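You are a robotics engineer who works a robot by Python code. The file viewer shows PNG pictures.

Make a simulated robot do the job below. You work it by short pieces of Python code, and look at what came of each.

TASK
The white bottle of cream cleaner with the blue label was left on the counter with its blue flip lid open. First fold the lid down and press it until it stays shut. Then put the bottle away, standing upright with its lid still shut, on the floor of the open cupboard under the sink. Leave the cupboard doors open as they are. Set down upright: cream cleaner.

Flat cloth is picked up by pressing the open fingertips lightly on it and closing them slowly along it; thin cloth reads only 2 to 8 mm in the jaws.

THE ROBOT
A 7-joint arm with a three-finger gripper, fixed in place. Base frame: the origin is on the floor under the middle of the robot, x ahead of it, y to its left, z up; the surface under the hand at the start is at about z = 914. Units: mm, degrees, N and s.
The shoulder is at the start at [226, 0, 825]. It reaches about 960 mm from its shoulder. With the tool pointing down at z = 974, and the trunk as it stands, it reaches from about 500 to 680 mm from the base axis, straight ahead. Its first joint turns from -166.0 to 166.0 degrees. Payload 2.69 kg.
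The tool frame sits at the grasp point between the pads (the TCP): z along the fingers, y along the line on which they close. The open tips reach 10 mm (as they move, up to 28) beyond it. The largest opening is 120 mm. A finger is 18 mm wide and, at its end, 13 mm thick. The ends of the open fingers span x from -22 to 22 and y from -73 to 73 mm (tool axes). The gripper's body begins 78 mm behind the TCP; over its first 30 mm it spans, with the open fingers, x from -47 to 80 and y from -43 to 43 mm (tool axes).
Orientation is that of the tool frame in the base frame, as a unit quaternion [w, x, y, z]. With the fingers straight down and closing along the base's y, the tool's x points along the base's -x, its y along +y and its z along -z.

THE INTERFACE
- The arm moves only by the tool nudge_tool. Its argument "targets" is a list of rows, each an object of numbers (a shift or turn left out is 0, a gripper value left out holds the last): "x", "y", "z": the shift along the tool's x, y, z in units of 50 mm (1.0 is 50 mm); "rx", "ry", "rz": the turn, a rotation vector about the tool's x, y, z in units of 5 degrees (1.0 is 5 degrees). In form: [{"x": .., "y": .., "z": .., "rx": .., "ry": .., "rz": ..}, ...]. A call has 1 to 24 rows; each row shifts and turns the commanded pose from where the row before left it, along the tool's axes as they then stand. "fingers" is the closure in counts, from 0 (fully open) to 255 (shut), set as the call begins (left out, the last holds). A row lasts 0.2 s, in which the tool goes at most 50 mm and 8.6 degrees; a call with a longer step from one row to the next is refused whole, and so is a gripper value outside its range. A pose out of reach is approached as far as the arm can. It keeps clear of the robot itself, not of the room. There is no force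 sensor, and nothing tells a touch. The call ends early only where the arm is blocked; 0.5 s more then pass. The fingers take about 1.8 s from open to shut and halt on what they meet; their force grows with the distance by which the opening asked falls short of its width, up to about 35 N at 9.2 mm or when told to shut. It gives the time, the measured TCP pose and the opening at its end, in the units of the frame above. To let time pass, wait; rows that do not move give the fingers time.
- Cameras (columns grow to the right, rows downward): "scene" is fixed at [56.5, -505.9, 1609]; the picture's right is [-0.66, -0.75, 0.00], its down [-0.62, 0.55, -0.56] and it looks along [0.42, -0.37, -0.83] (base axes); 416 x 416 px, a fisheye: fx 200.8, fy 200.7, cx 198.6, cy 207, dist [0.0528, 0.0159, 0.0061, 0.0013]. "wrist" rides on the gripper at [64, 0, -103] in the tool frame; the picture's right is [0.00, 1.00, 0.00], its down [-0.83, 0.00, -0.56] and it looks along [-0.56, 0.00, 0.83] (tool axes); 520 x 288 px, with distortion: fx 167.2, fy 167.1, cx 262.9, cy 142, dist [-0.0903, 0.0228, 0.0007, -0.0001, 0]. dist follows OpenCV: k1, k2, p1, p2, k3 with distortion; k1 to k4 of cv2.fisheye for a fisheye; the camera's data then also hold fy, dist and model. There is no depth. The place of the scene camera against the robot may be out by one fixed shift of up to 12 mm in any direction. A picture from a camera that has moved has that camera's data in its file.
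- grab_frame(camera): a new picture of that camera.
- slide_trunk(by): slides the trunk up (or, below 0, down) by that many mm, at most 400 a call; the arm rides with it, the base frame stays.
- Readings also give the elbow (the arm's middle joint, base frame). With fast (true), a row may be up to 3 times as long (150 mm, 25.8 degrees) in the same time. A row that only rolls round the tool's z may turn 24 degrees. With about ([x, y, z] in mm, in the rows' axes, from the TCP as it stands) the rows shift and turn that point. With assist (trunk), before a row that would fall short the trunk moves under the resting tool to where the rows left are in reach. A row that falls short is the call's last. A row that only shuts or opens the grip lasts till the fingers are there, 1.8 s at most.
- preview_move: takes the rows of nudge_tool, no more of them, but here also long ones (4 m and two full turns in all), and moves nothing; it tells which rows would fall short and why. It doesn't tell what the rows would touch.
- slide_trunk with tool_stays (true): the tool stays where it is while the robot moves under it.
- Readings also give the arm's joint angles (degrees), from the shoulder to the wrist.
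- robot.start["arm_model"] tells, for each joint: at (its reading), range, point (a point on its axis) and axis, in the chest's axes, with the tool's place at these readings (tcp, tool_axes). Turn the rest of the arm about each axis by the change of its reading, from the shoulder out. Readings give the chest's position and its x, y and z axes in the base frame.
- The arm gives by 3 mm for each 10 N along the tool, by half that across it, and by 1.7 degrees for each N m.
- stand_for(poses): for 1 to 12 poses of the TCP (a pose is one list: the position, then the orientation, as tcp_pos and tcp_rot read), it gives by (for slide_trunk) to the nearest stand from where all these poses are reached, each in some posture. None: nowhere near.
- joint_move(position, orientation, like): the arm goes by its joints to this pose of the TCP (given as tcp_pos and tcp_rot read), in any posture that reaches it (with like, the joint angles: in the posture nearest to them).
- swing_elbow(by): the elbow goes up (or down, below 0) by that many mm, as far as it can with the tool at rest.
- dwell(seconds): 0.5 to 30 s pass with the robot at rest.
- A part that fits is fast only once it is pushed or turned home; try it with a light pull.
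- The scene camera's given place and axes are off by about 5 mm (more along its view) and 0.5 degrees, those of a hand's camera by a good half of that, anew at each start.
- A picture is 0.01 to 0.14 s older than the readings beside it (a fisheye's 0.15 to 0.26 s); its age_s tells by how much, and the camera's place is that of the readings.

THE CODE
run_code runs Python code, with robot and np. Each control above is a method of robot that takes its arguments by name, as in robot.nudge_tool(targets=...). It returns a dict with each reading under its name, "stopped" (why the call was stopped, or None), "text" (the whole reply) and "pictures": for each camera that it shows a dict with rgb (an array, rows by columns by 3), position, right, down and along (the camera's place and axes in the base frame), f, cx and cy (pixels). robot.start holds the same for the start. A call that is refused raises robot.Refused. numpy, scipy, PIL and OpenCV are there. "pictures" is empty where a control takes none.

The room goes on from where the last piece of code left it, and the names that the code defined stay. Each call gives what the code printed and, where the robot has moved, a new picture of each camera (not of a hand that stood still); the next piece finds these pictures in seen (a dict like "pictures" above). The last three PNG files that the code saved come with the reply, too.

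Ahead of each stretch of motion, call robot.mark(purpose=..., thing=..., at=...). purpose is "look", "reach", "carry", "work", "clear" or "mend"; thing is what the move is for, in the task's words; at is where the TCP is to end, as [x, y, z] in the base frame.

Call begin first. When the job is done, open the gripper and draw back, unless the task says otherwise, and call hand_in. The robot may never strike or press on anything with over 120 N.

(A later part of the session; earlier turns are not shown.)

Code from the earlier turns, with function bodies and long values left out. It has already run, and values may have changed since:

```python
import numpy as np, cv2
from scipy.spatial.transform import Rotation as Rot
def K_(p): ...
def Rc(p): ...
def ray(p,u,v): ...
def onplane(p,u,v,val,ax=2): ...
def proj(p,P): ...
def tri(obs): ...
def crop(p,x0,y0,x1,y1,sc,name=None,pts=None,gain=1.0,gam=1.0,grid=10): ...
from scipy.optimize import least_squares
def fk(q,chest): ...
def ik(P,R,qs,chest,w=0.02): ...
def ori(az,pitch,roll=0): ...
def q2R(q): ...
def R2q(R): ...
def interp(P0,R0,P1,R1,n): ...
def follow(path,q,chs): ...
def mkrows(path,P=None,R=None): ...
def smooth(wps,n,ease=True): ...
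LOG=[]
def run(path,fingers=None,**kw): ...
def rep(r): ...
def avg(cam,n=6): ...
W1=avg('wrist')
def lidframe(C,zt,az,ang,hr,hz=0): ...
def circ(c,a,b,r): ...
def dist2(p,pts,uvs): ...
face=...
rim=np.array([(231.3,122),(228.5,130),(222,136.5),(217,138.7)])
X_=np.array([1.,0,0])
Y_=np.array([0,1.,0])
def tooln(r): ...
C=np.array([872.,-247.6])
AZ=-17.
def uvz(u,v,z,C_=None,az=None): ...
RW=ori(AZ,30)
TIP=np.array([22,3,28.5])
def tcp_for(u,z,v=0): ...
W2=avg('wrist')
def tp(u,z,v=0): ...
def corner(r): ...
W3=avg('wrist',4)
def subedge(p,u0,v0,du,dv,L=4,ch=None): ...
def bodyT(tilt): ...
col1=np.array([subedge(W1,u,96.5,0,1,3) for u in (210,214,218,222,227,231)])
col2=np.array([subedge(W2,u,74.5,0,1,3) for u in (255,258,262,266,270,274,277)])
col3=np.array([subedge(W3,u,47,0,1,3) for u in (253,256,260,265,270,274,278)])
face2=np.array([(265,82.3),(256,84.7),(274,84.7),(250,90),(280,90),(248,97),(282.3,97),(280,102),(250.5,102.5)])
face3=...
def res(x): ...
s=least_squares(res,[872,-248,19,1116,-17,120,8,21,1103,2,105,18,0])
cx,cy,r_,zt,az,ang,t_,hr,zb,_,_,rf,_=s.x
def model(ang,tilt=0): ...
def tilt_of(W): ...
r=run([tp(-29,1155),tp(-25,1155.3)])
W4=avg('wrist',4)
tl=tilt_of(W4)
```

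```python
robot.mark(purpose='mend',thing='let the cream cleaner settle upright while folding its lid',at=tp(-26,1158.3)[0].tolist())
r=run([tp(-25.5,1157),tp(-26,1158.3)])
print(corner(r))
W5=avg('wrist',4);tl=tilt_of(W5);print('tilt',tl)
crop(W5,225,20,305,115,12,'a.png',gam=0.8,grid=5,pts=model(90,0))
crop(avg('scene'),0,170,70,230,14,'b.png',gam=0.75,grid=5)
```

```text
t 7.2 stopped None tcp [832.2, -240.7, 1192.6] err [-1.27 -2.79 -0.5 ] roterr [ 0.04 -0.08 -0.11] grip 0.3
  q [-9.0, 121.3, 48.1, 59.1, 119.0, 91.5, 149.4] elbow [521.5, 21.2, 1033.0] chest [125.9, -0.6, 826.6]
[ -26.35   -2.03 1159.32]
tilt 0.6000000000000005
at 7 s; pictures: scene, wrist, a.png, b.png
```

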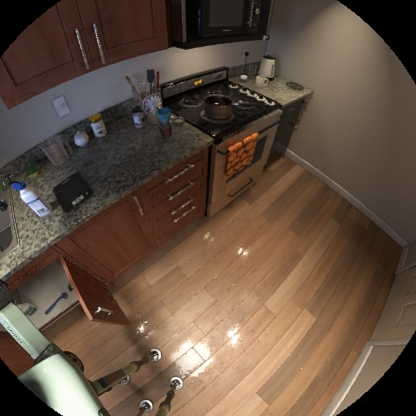

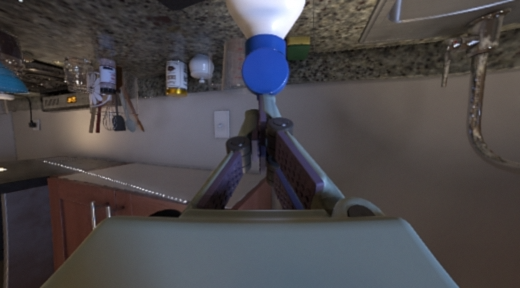

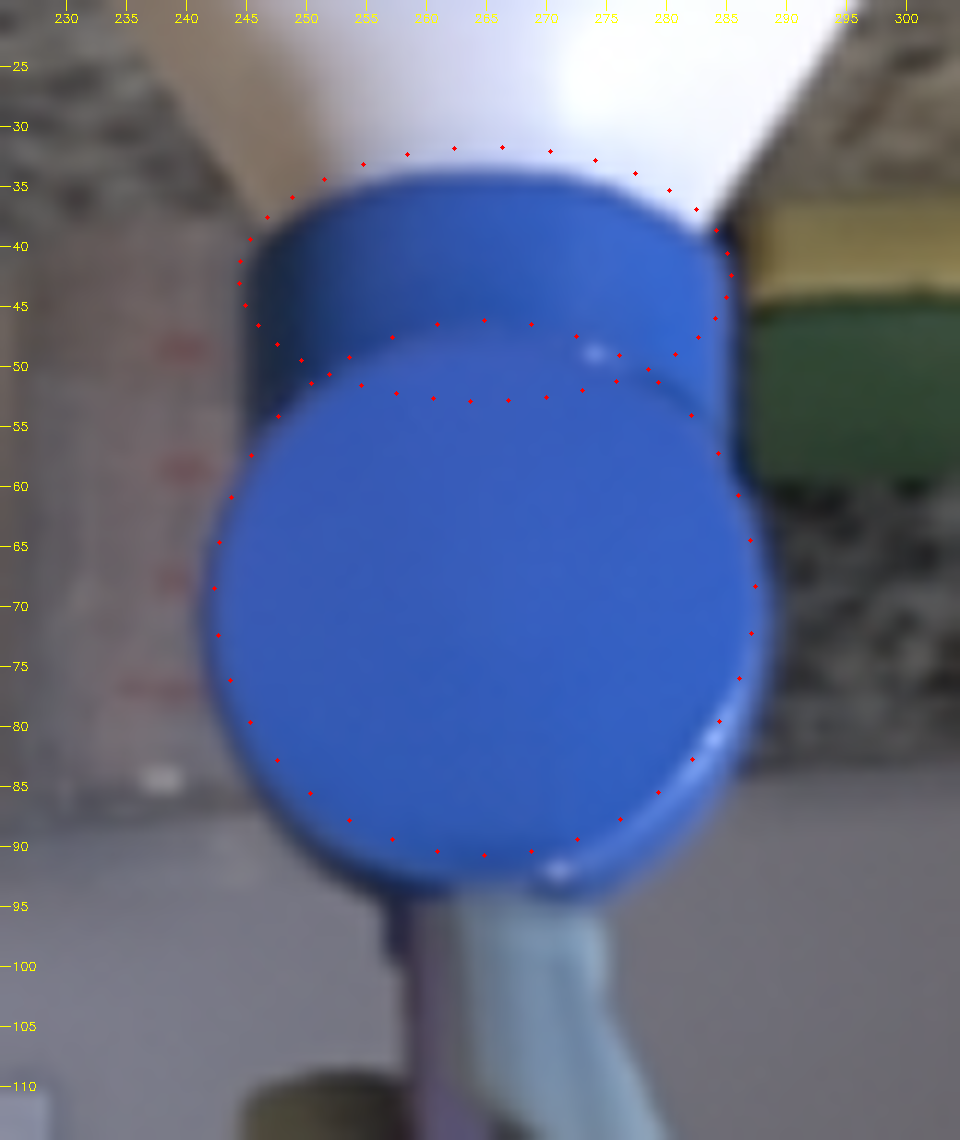

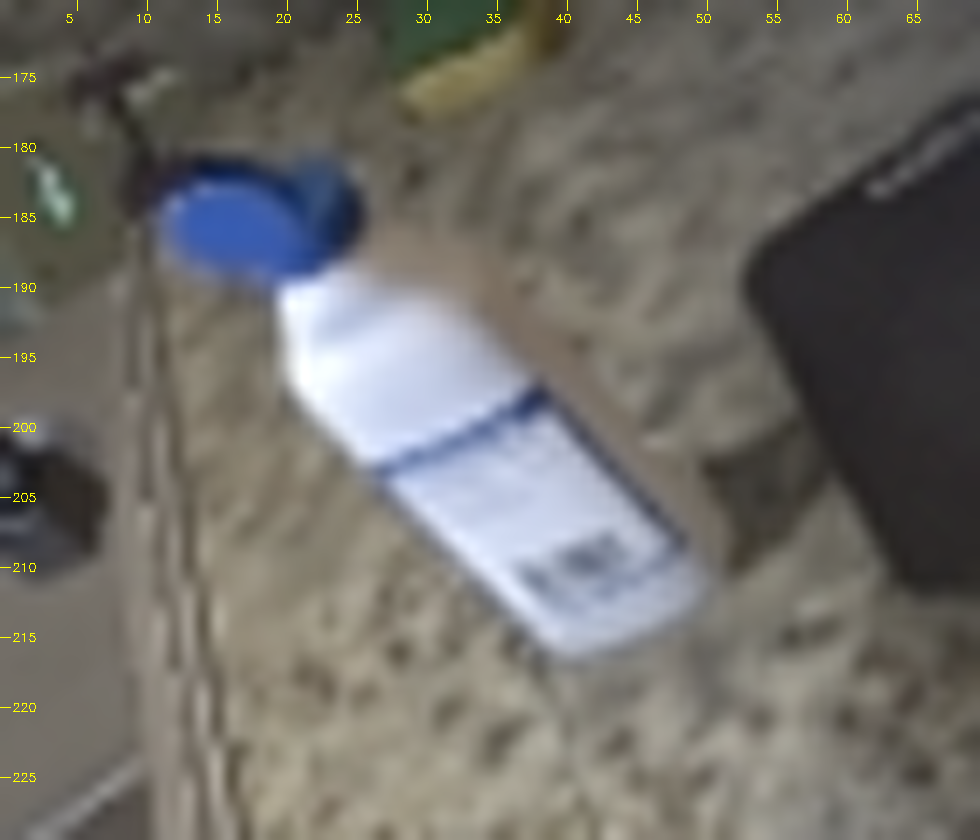

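```python
def arc(a,R=43.): return (-20.6+R*np.cos(np.radians(a)),1116.6+R*np.sin(np.radians(a)))
robot.mark(purpose='work',thing='fold the blue flip lid down',at=tp(*arc(42))[0].tolist())
r=run([tp(*arc(a),v=.5) for a in (92,84,75,66,57,49,42)])
print(corner(r))
W6=avg('wrist',4)
crop(W6,215,0,315,115,10,'a.png',gam=0.8,grid=5,pts=model(38,0))
crop(avg('scene'),0,165,70,230,14,'b.png',gam=0.75,grid=5)
```

```text
t 9.0 stopped None tcp [869.4, -250.0, 1177.9] err [ 0.06 -1.65 -2.28] roterr [ 0.13  0.16 -0.21] grip 0.3
  q [-5.0, 120.1, 50.1, 52.3, 121.6, 87.5, 152.8] elbow [527.5, -0.7, 1025.4] chest [126.7, 0.9, 824.7]
[  11.8    -0.06 1144.56]
at 9 s; pictures: scene, wrist, a.png, b.png
```

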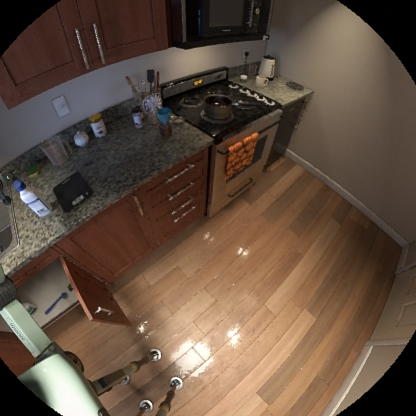

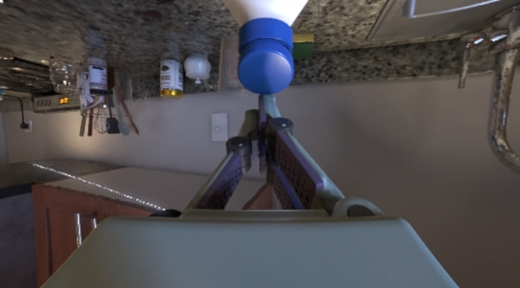

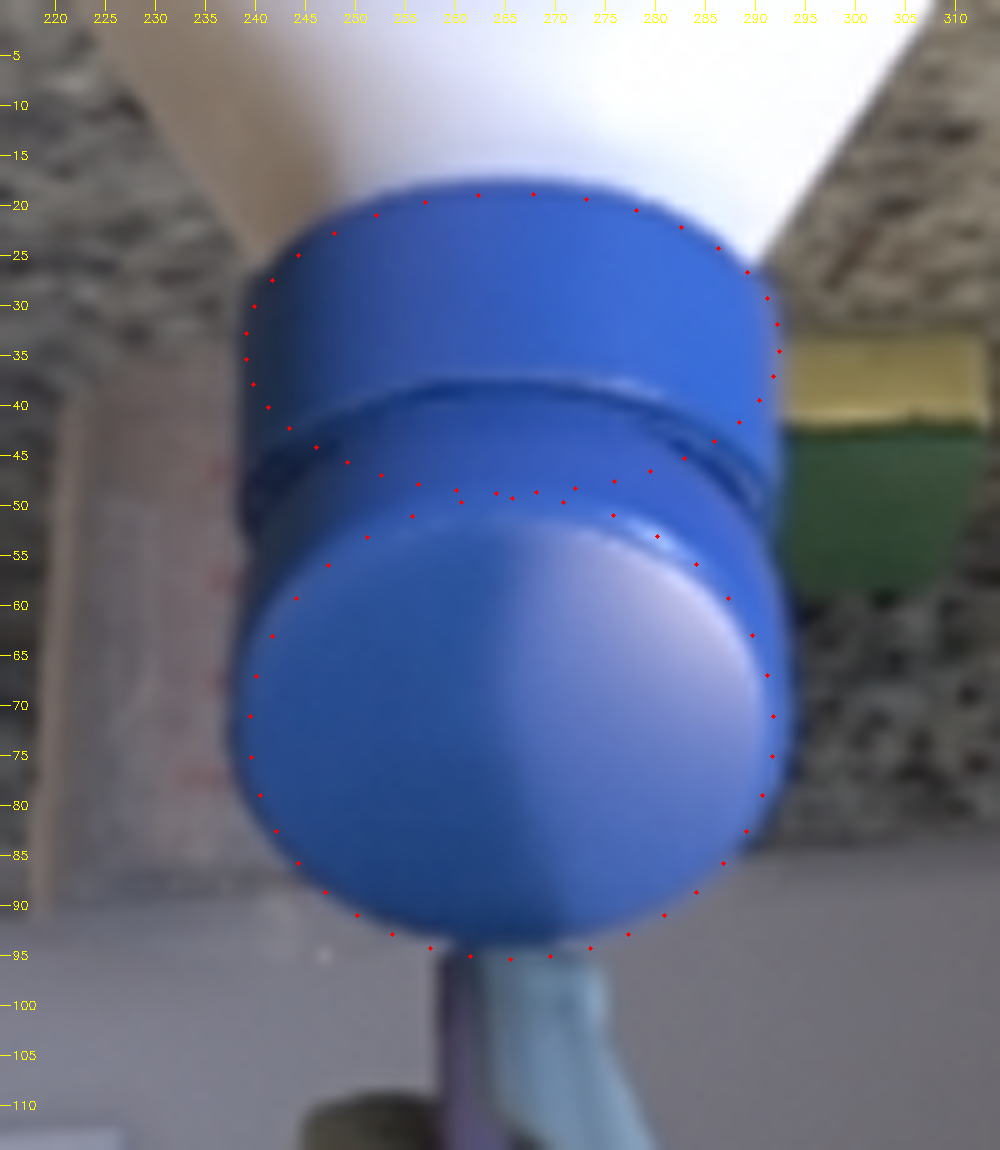

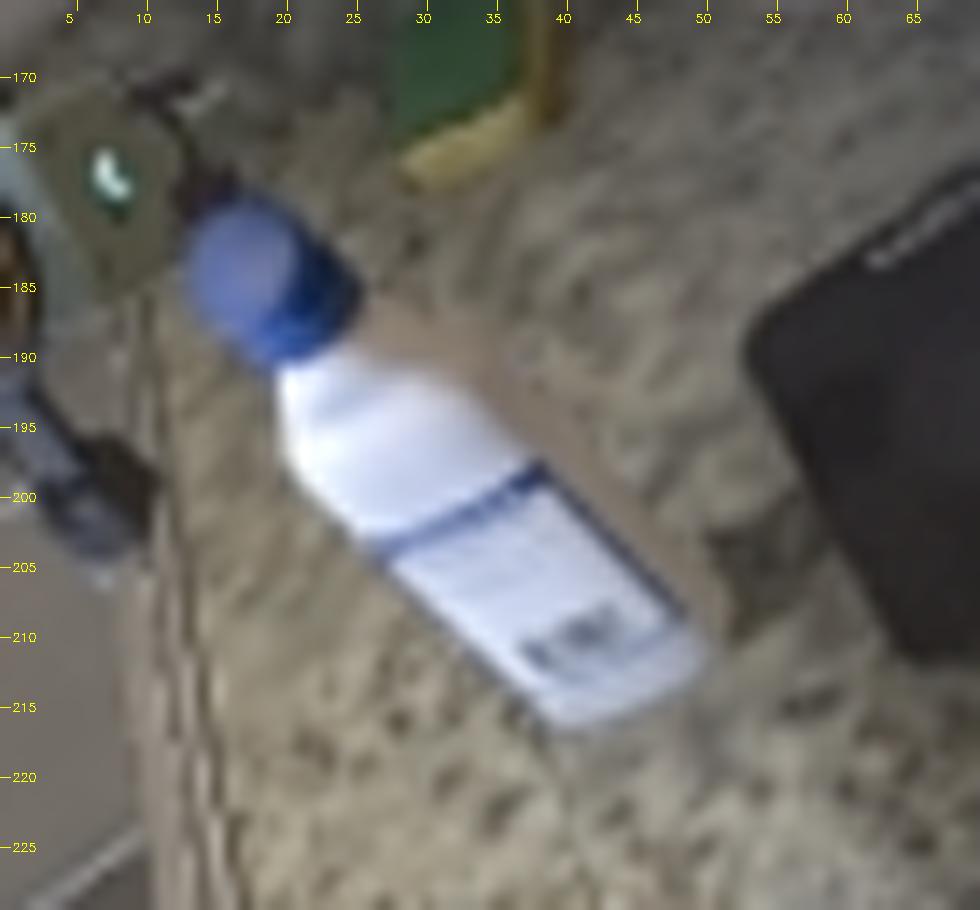

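```python
robot.mark(purpose='work',thing='fold the blue flip lid down',at=tp(22.5,1126.5)[0].tolist())
r=run([tp(14.5,1142,.5),tp(18,1137.5,.5),tp(21,1132,.5),tp(22.5,1127,.5)])
print(corner(r))
W7=avg('wrist',4)
crop(W7,215,10,315,125,10,'a.png',gam=0.8,grid=5,pts=model(6,0))
crop(avg('scene'),0,165,70,230,14,'b.png',gam=0.75,grid=5)
```

```text
t 10.2 stopped None tcp [879.2, -252.8, 1160.0] err [-0.79 -1.19 -1.8 ] roterr [ 0.16  0.06 -0.04] grip 0.3
  q [-5.8, 118.0, 50.9, 54.4, 121.9, 86.2, 151.7] elbow [536.3, 4.0, 1016.5] chest [126.7, 0.9, 824.7]
[  22.03    0.2  1126.68]
at 10 s; pictures: scene, wrist, a.png, b.png
```

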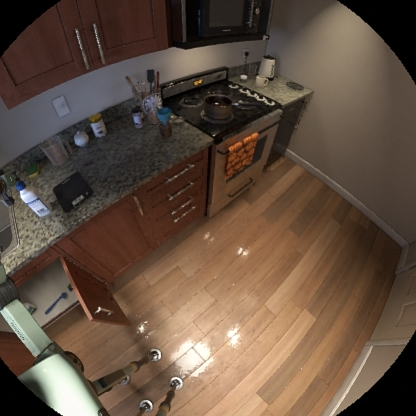

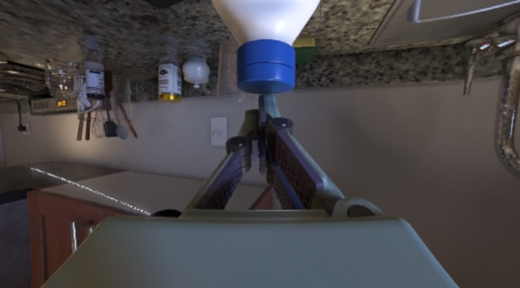

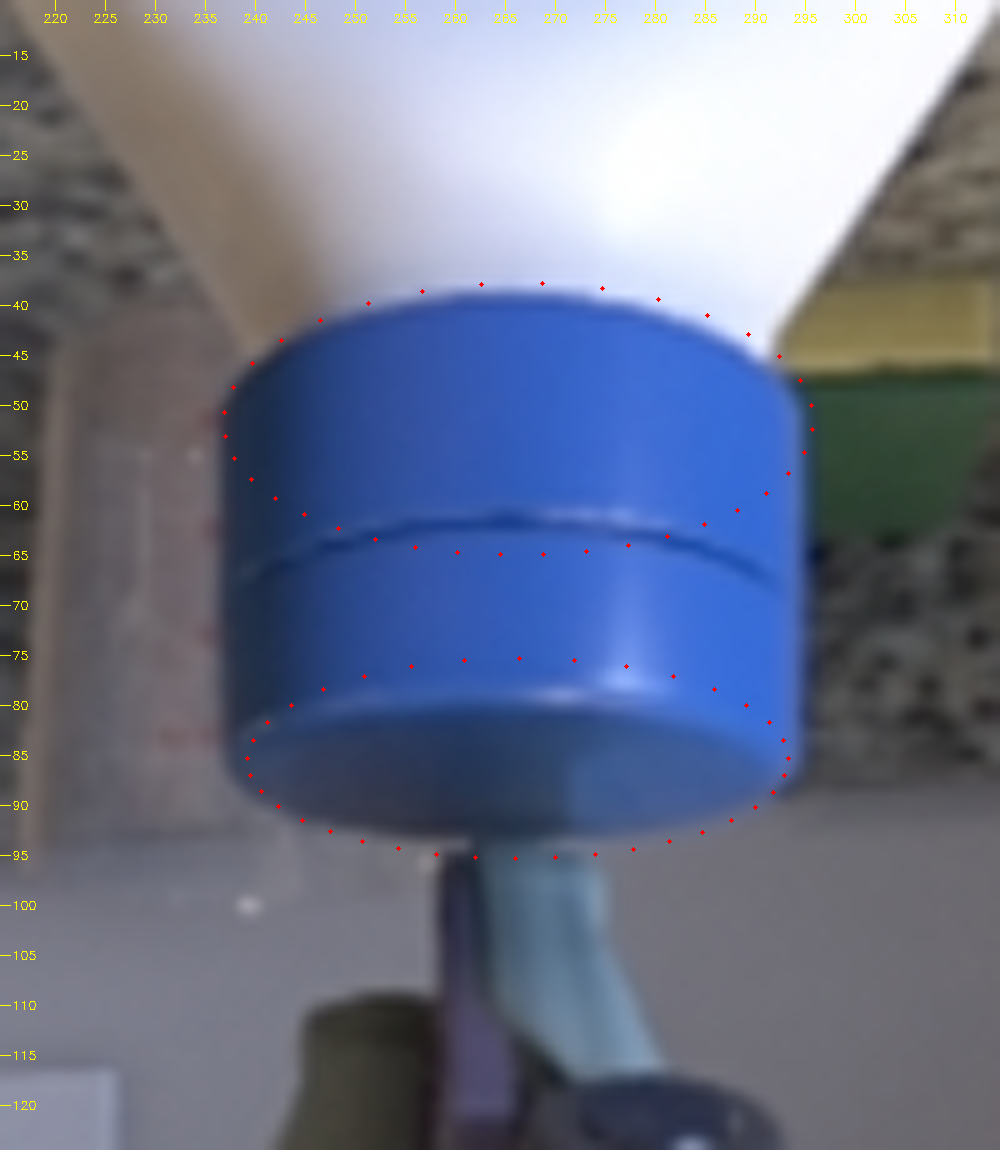

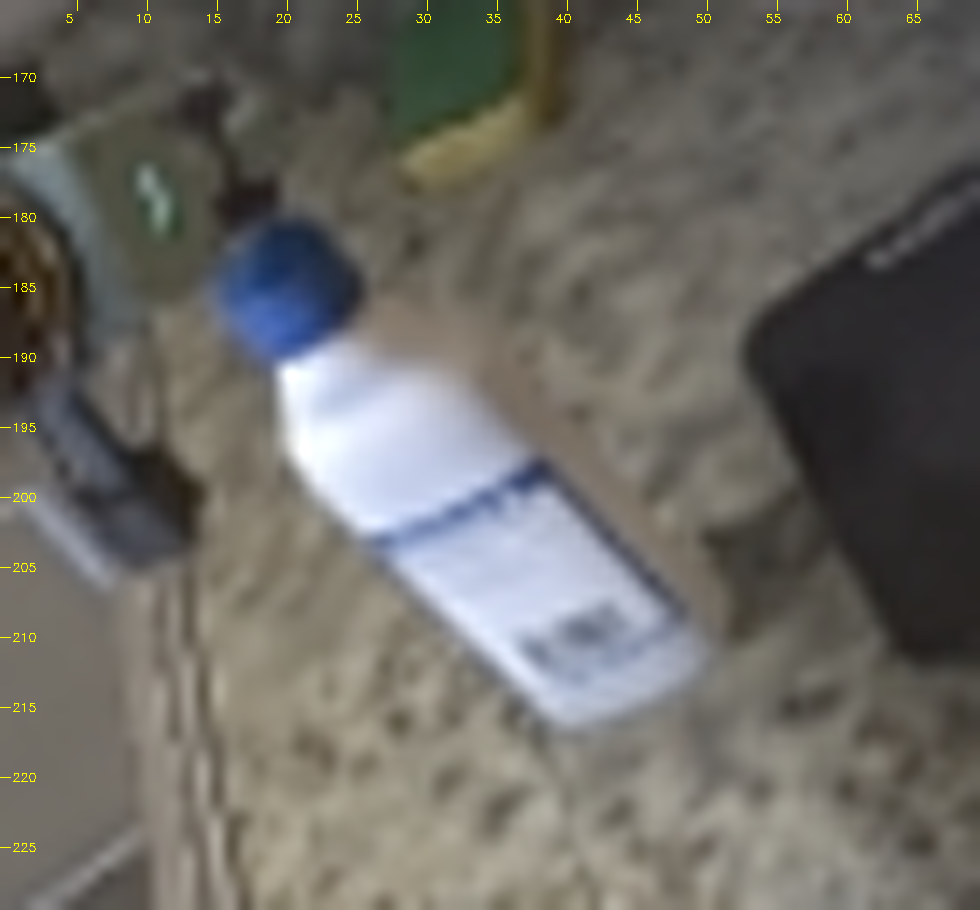

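```python
W7=avg('wrist',10)
crop(W7,230,32,302,105,15,'a.png',gam=0.6,grid=5)
blue=lambda im: im[...,2]-im[...,0]
far=np.array([subedge(W7,u,v,0,1,3,ch=lambda im:im[...,0]+im[...,1]) for u,v in ((242,89.5),(246,91.5),(250,92.5),(254,93),(257,93.3),(279,92.7),(283,91.7),(287,90.5))])
print(far)
from scipy.ndimage import map_coordinates
def seam(W,us,v0,L=5):
    out=[]
    for u,vv in zip(us,v0):
        t=np.linspace(vv-L,vv+L,101);val=map_coordinates(W['rgb'].astype(float).sum(2),[t,u+0*t],order=3);i=val.argmin();out.append((u,t[i],val[i]/np.median(val)))
    return np.array(out)
print(seam(W7,[240,243,248,255,265,275,283,288,291],[66.5,65,63.5,62.3,61.5,62,63.5,65.5,67.5],3))
```

```text
[[242.    90.4 ]
 [246.    91.88]
 [250.    92.58]
 [254.    93.38]
 [257.    93.52]
 [279.    92.7 ]
 [283.    92.  ]
 [287.    90.88]]
[[240.    68.18   0.94]
 [243.    66.2    0.83]
 [248.    64.16   0.73]
 [255.    62.54   0.77]
 [265.    61.74   0.69]
 [275.    62.72   0.86]
 [283.    63.98   0.69]
 [288.    65.74   0.79]
 [291.    67.2    0.89]]
at 10 s; pictures: a.png
```

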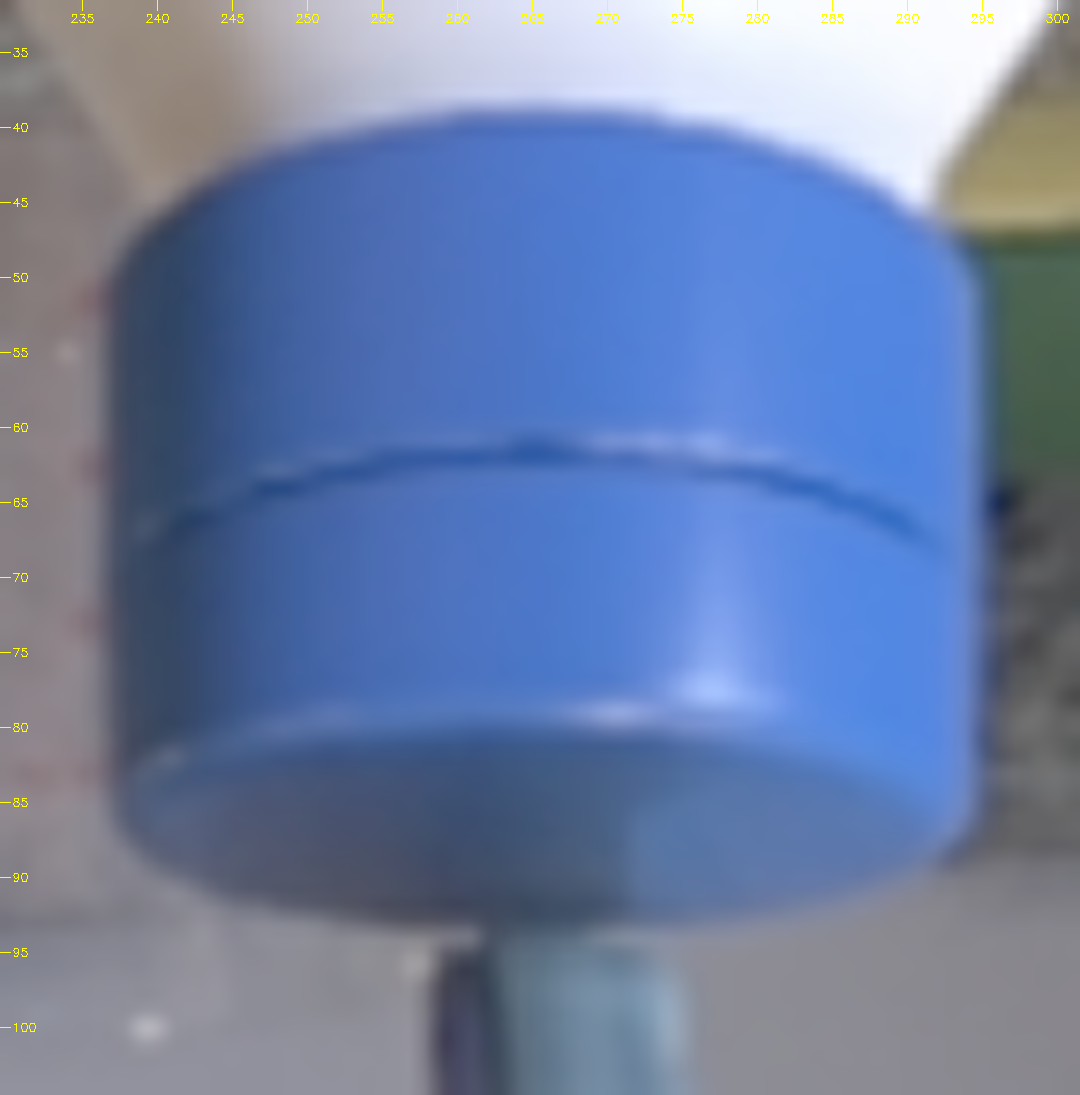

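```python
def on_u(W,u_px,v_px,uu):
    d=ray(W,u_px,v_px);a=np.radians(AZ);ud=np.array([np.cos(a),np.sin(a),0]);t=(uvz(uu,0,0)-W['position'])@ud/(d@ud);return (W['position']+t*d)[2]
print('near',on_u(W7,265,80,-18.3),'far',on_u(W7,265,93.8,18.3),'seam',on_u(W7,265,61.7,-19.6),'bottom',on_u(W7,265,38.8,-19.6))
robot.mark(purpose='work',thing='press the blue flip lid shut',at=tp(8,1122)[0].tolist())
r=run([tp(19,1129.5,.5),tp(13,1130.5,.5),tp(8,1130,.5)])
print(corner(r))
W8=avg('wrist',6)
crop(W8,230,32,302,105,15,'a.png',gam=0.6,grid=5)
```

```text
near 1126.3143110545384 far 1126.003544562243 seam 1116.3962058491538 bottom 1103.3071651640812
t 11.2 stopped None tcp [866.2, -249.9, 1161.8] err [ 0.07 -2.53 -3.  ] roterr [ 0.16  0.06 -0.04] grip 0.3
  q [-7.6, 118.0, 50.1, 57.8, 121.2, 87.8, 150.1] elbow [532.9, 12.4, 1016.5] chest [126.6, 0.9, 824.7]
[   8.75   -0.83 1128.48]
at 11 s; pictures: scene, wrist, a.png
```

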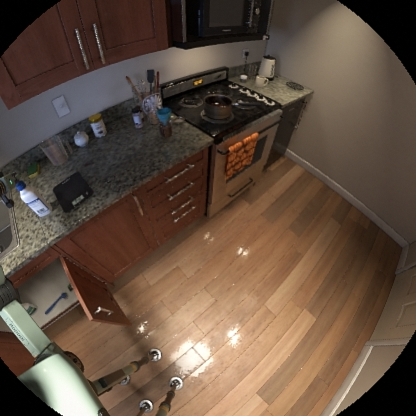

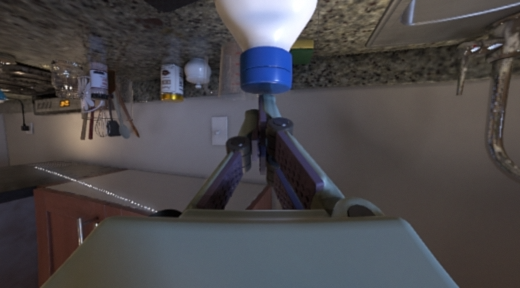

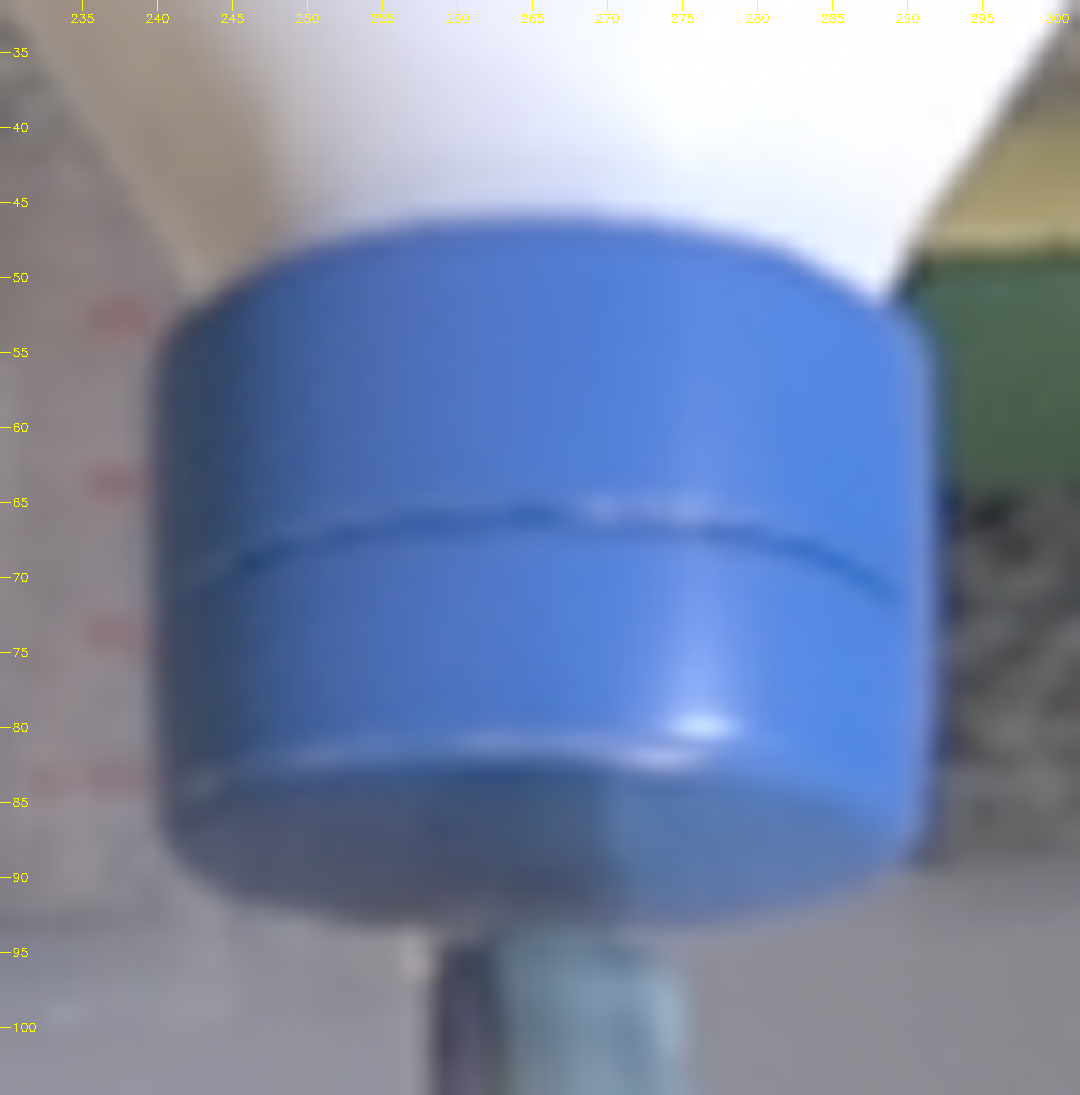

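```python
print('near',on_u(W8,265,82.2,-18.3),'far',on_u(W8,265,93.6,18.3),'seam',on_u(W8,265,65.9,-19.6))
r=run([tp(8,1127,.5),tp(8,1124.5,.5),tp(8,1122.3,.5),tp(8,1122.3,.5)])
print(corner(r))
W9=avg('wrist',6)
crop(W9,230,32,302,105,15,'a.png',gam=0.6,grid=5)
```

```text
near 1126.405377278637 far 1125.5503178231204 seam 1116.2998815333715
t 12.1 stopped None tcp [862.9, -249.3, 1160.6] err [-3.23 -1.93  3.5 ] roterr [-0.03 -0.49 -0.11] grip 0.3
  q [-8.4, 117.3, 50.0, 60.0, 121.3, 87.7, 149.0] elbow [533.0, 18.0, 1012.1] chest [126.2, 1.0, 825.0]
[   5.76   -1.24 1127.42]
at 12 s; pictures: scene, wrist, a.png
```

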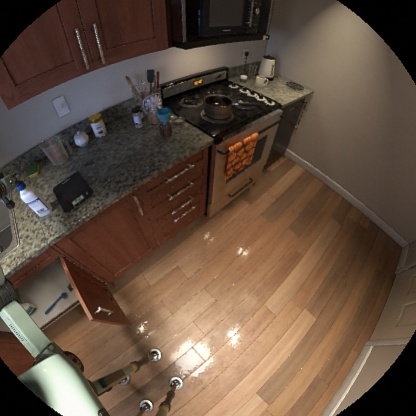

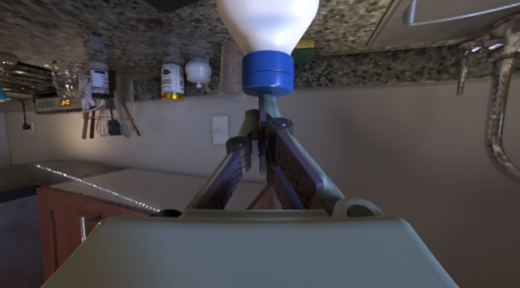

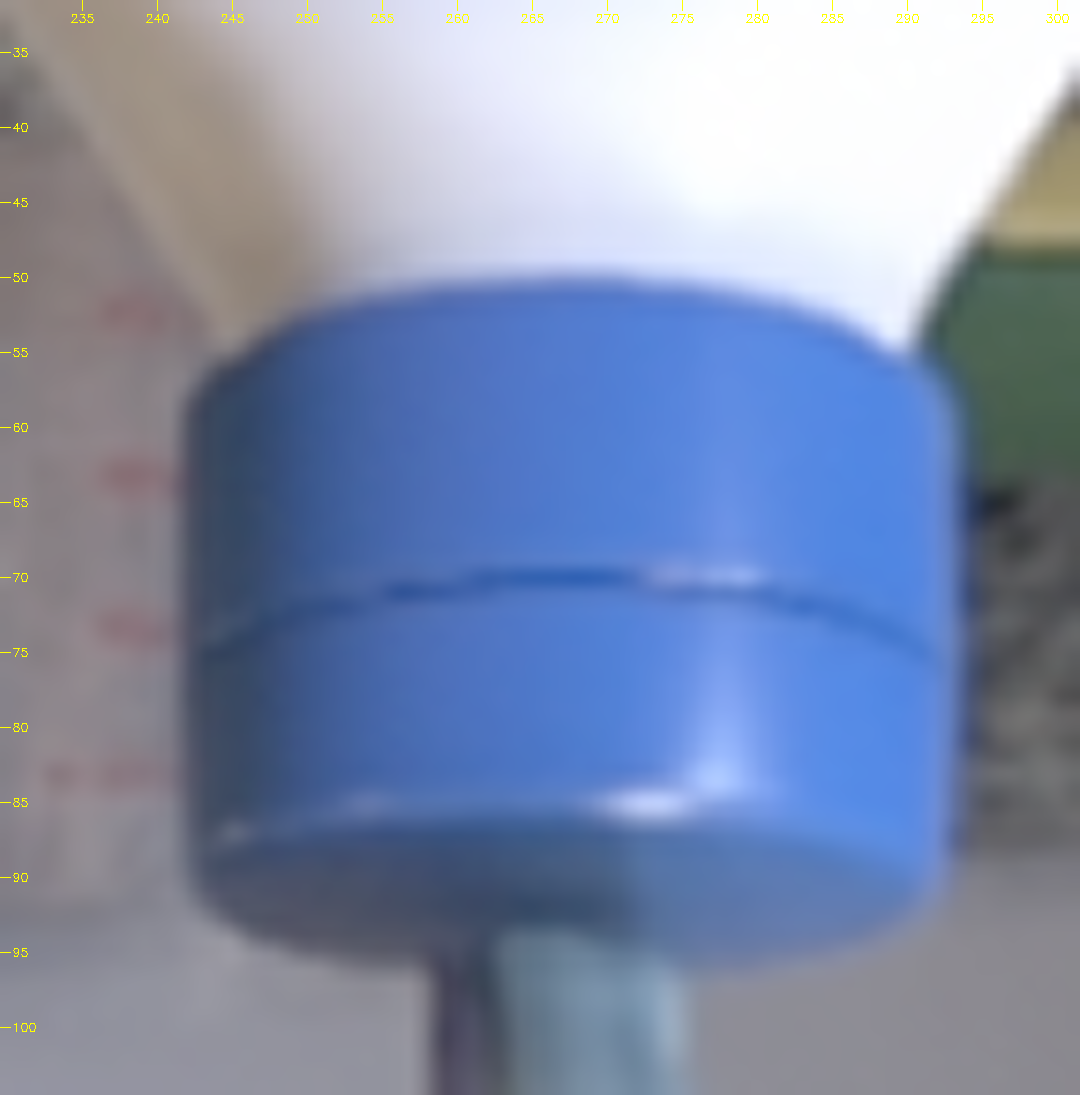

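```python
print('near',on_u(W9,267,86.2,-18.3),'far',on_u(W9,267,96.9,18.3),'seam',on_u(W9,267,70,-19.6))
robot.mark(purpose='clear',thing='blue flip lid of the cream cleaner',at=tp(-12,1143)[0].tolist())
r=run([tp(8,1129,.5),tp(6,1137,.5),tp(-2,1142,1.5),tp(-12,1143,3)])
print(corner(r))
W10=avg('wrist',8)
crop(W10,228,22,305,105,14,'a.png',gam=0.6,grid=5,pts=circ(np.array([cx,cy,1126.2]),X_,Y_,18.3)[::15])
crop(avg('scene'),0,165,70,230,14,'b.png',gam=0.75,grid=5)
```

```text
near 1126.6050698644417 far 1126.5538913078963 seam 1116.3593051079094
t 13.4 stopped None tcp [845.8, -240.8, 1175.8] err [-1.93 -1.66 -2.  ] roterr [ 0.12  0.06 -0.2 ] grip 0.3
  q [-8.8, 118.8, 47.7, 59.9, 121.0, 90.7, 149.7] elbow [529.6, 19.8, 1018.5] chest [126.0, -0.3, 825.0]
[ -13.41    1.85 1142.48]
at 13 s; pictures: scene, wrist, a.png, b.png
```

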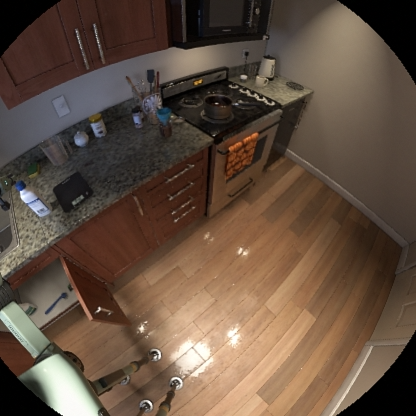

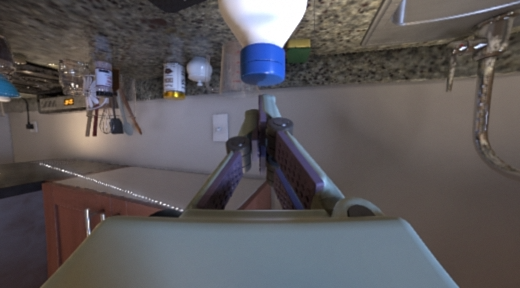

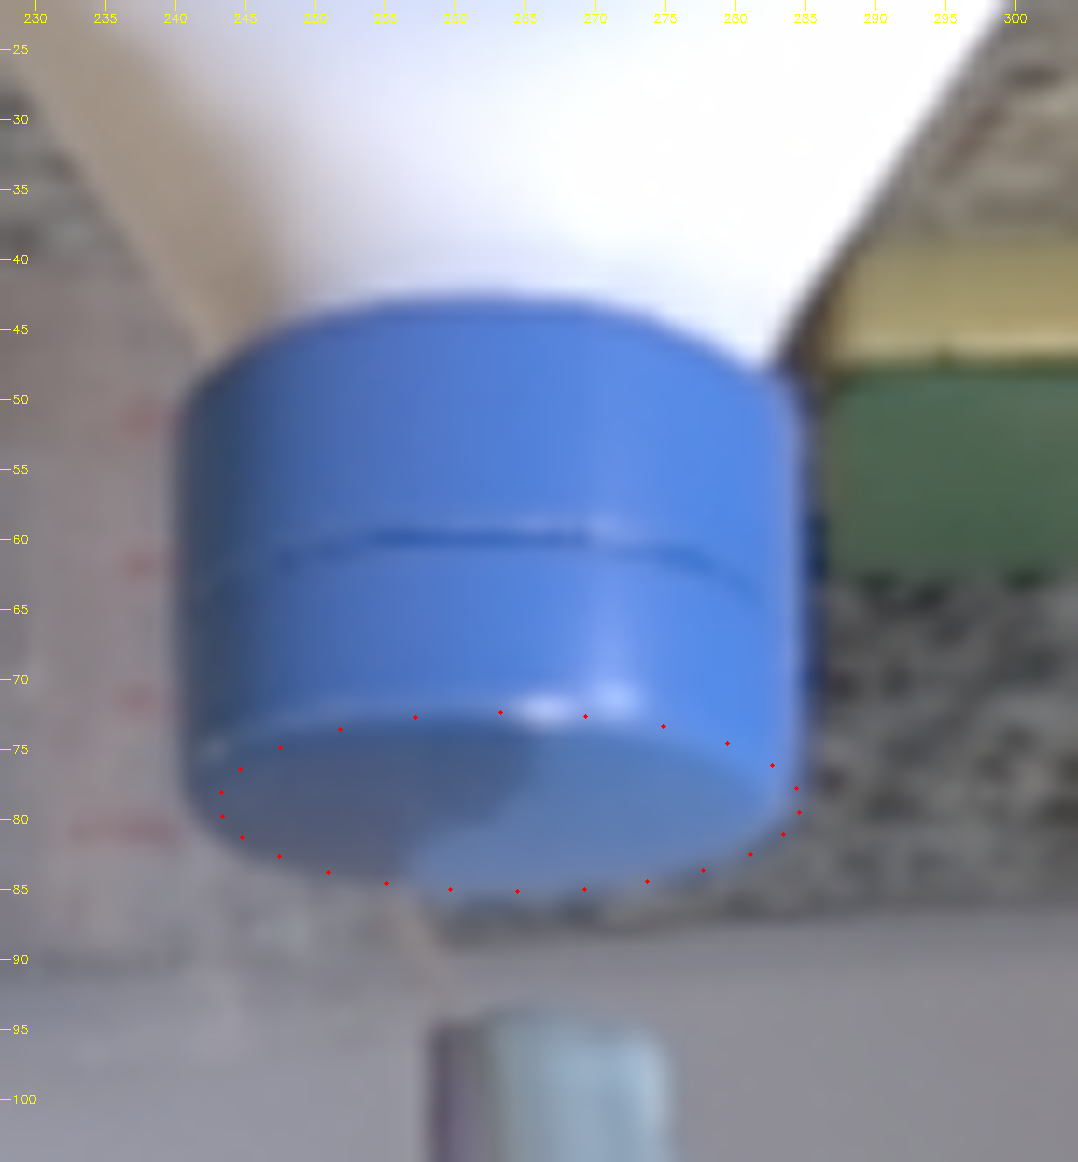

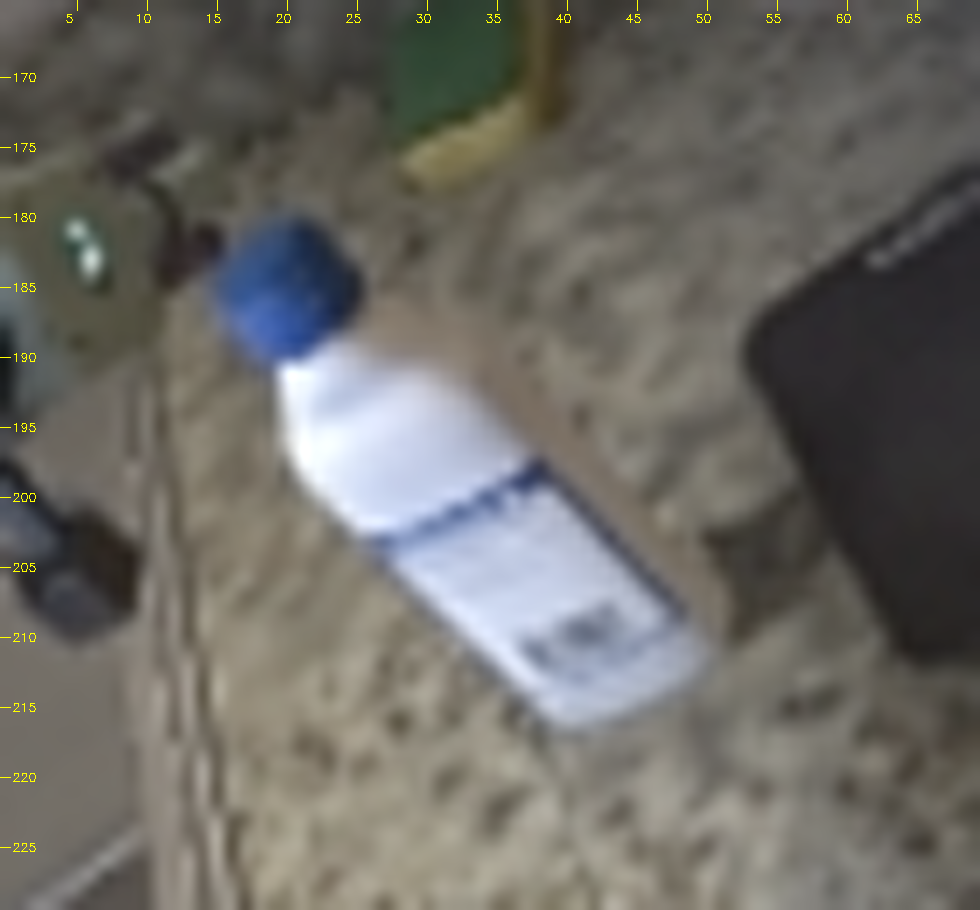

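```python
G=uvz(-2,2,1027)
robot.mark(purpose='reach',thing='cream cleaner',at=G.tolist())
pp=[(-29,1176),(-32,1172),(-35,1165),(-37,1154),(-38,1139),(-37,1120),(-33,1098),(-27,1076),(-19,1055),(-11,1040),(-5,1030),(-2,1027)]
r=run([(uvz(u,2,z),RW) for u,z in pp],fingers=0)
W11=avg('wrist',4)
crop(W11,100,0,420,288,4,'a.png',gam=1,grid=10)
crop(avg('scene'),0,165,70,230,14,'b.png',gam=0.75,grid=5)
```

```text
t 16.0 stopped None tcp [869.3, -245.4, 1026.2] err [-1.37 -0.3  -0.8 ] roterr [ 0.27 -0.28 -0.1 ] grip 119.7
  q [-17.4, 101.8, 53.0, 84.6, 126.7, 86.2, 137.8] elbow [565.5, 76.5, 916.1] chest [126.0, -0.2, 824.5]
at 16 s; pictures: scene, wrist, a.png, b.png
```

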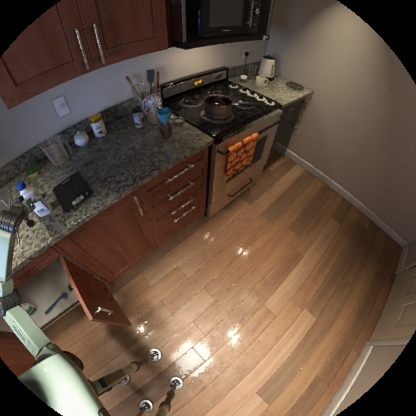

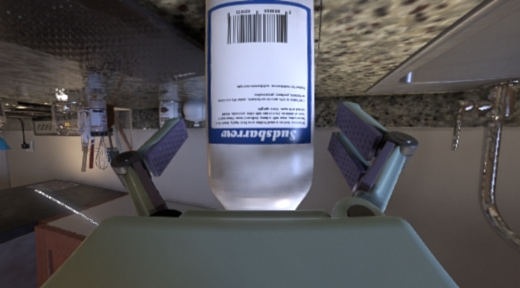

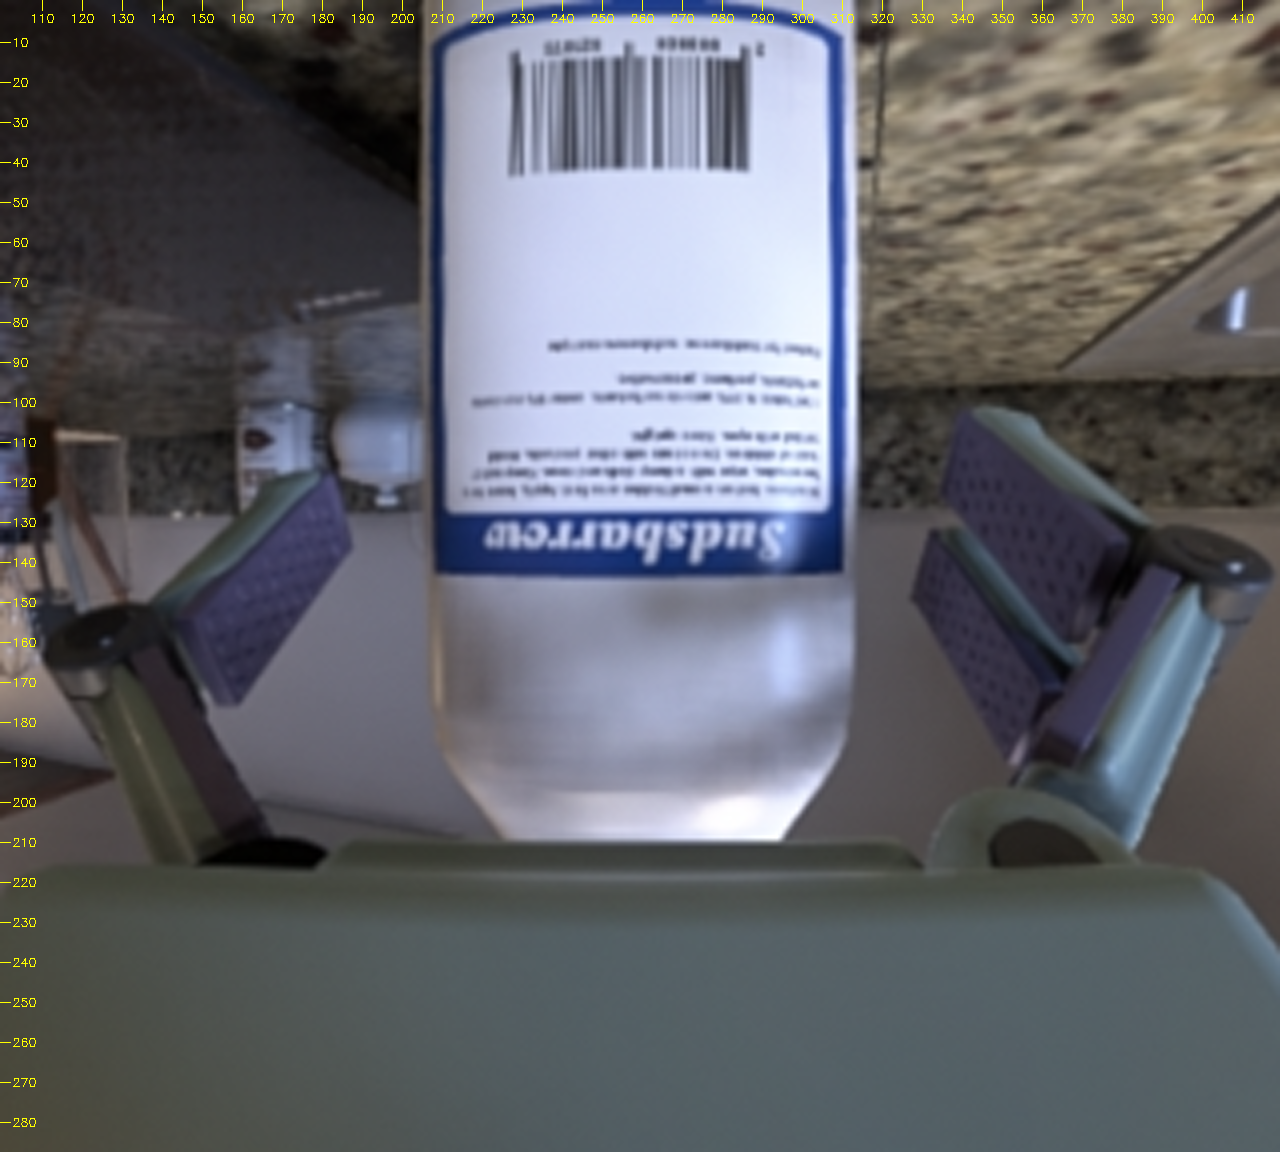

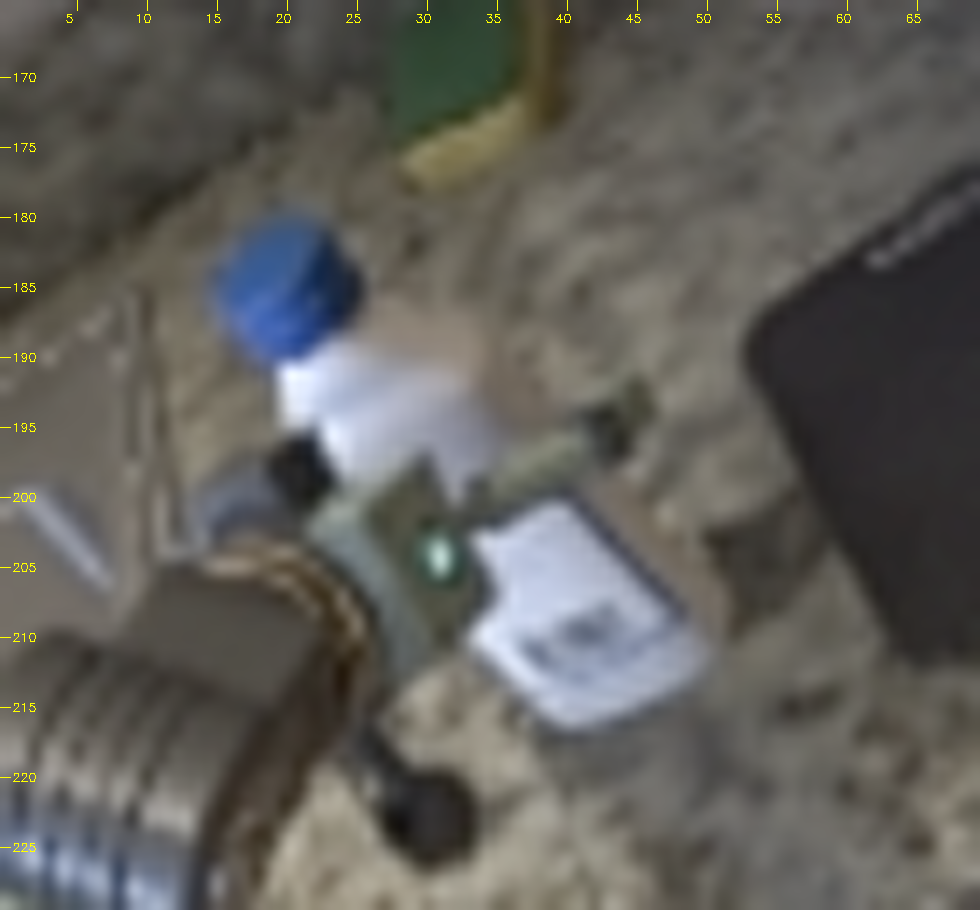

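```python
robot.mark(purpose='reach',thing='cream cleaner',at=G.tolist())
r=robot.nudge_tool(targets=[dict(x=0)],fingers=255);LOG.append(r);rep(r)
PG,RG=tooln(r)
W12=avg('wrist',4)
crop(W12,100,0,420,288,4,'a.png',gam=1,grid=10)
S12=avg('scene',8)
crop(S12,0,165,70,230,14,'b.png',gam=0.75,grid=5)
path=smooth([(G+[-8,3,35],RW),([760,-150,1075],RW),([610,90,1075],RW)],13)
print(robot.preview_move(targets=mkrows(path))['text'])
```

```text
t 17.4 stopped None tcp [869.2, -245.1, 1026.4] err [-1.47  0.   -0.6 ] roterr [ 0.27 -0.28 -0.1 ] grip 78.4
  q [-17.4, 101.8, 53.0, 84.6, 126.7, 86.2, 137.8] elbow [566.6, 77.1, 917.5] chest [126.0, -0.2, 824.5]
every row is in reach
at 17 s; pictures: scene, wrist, a.png, b.png
```

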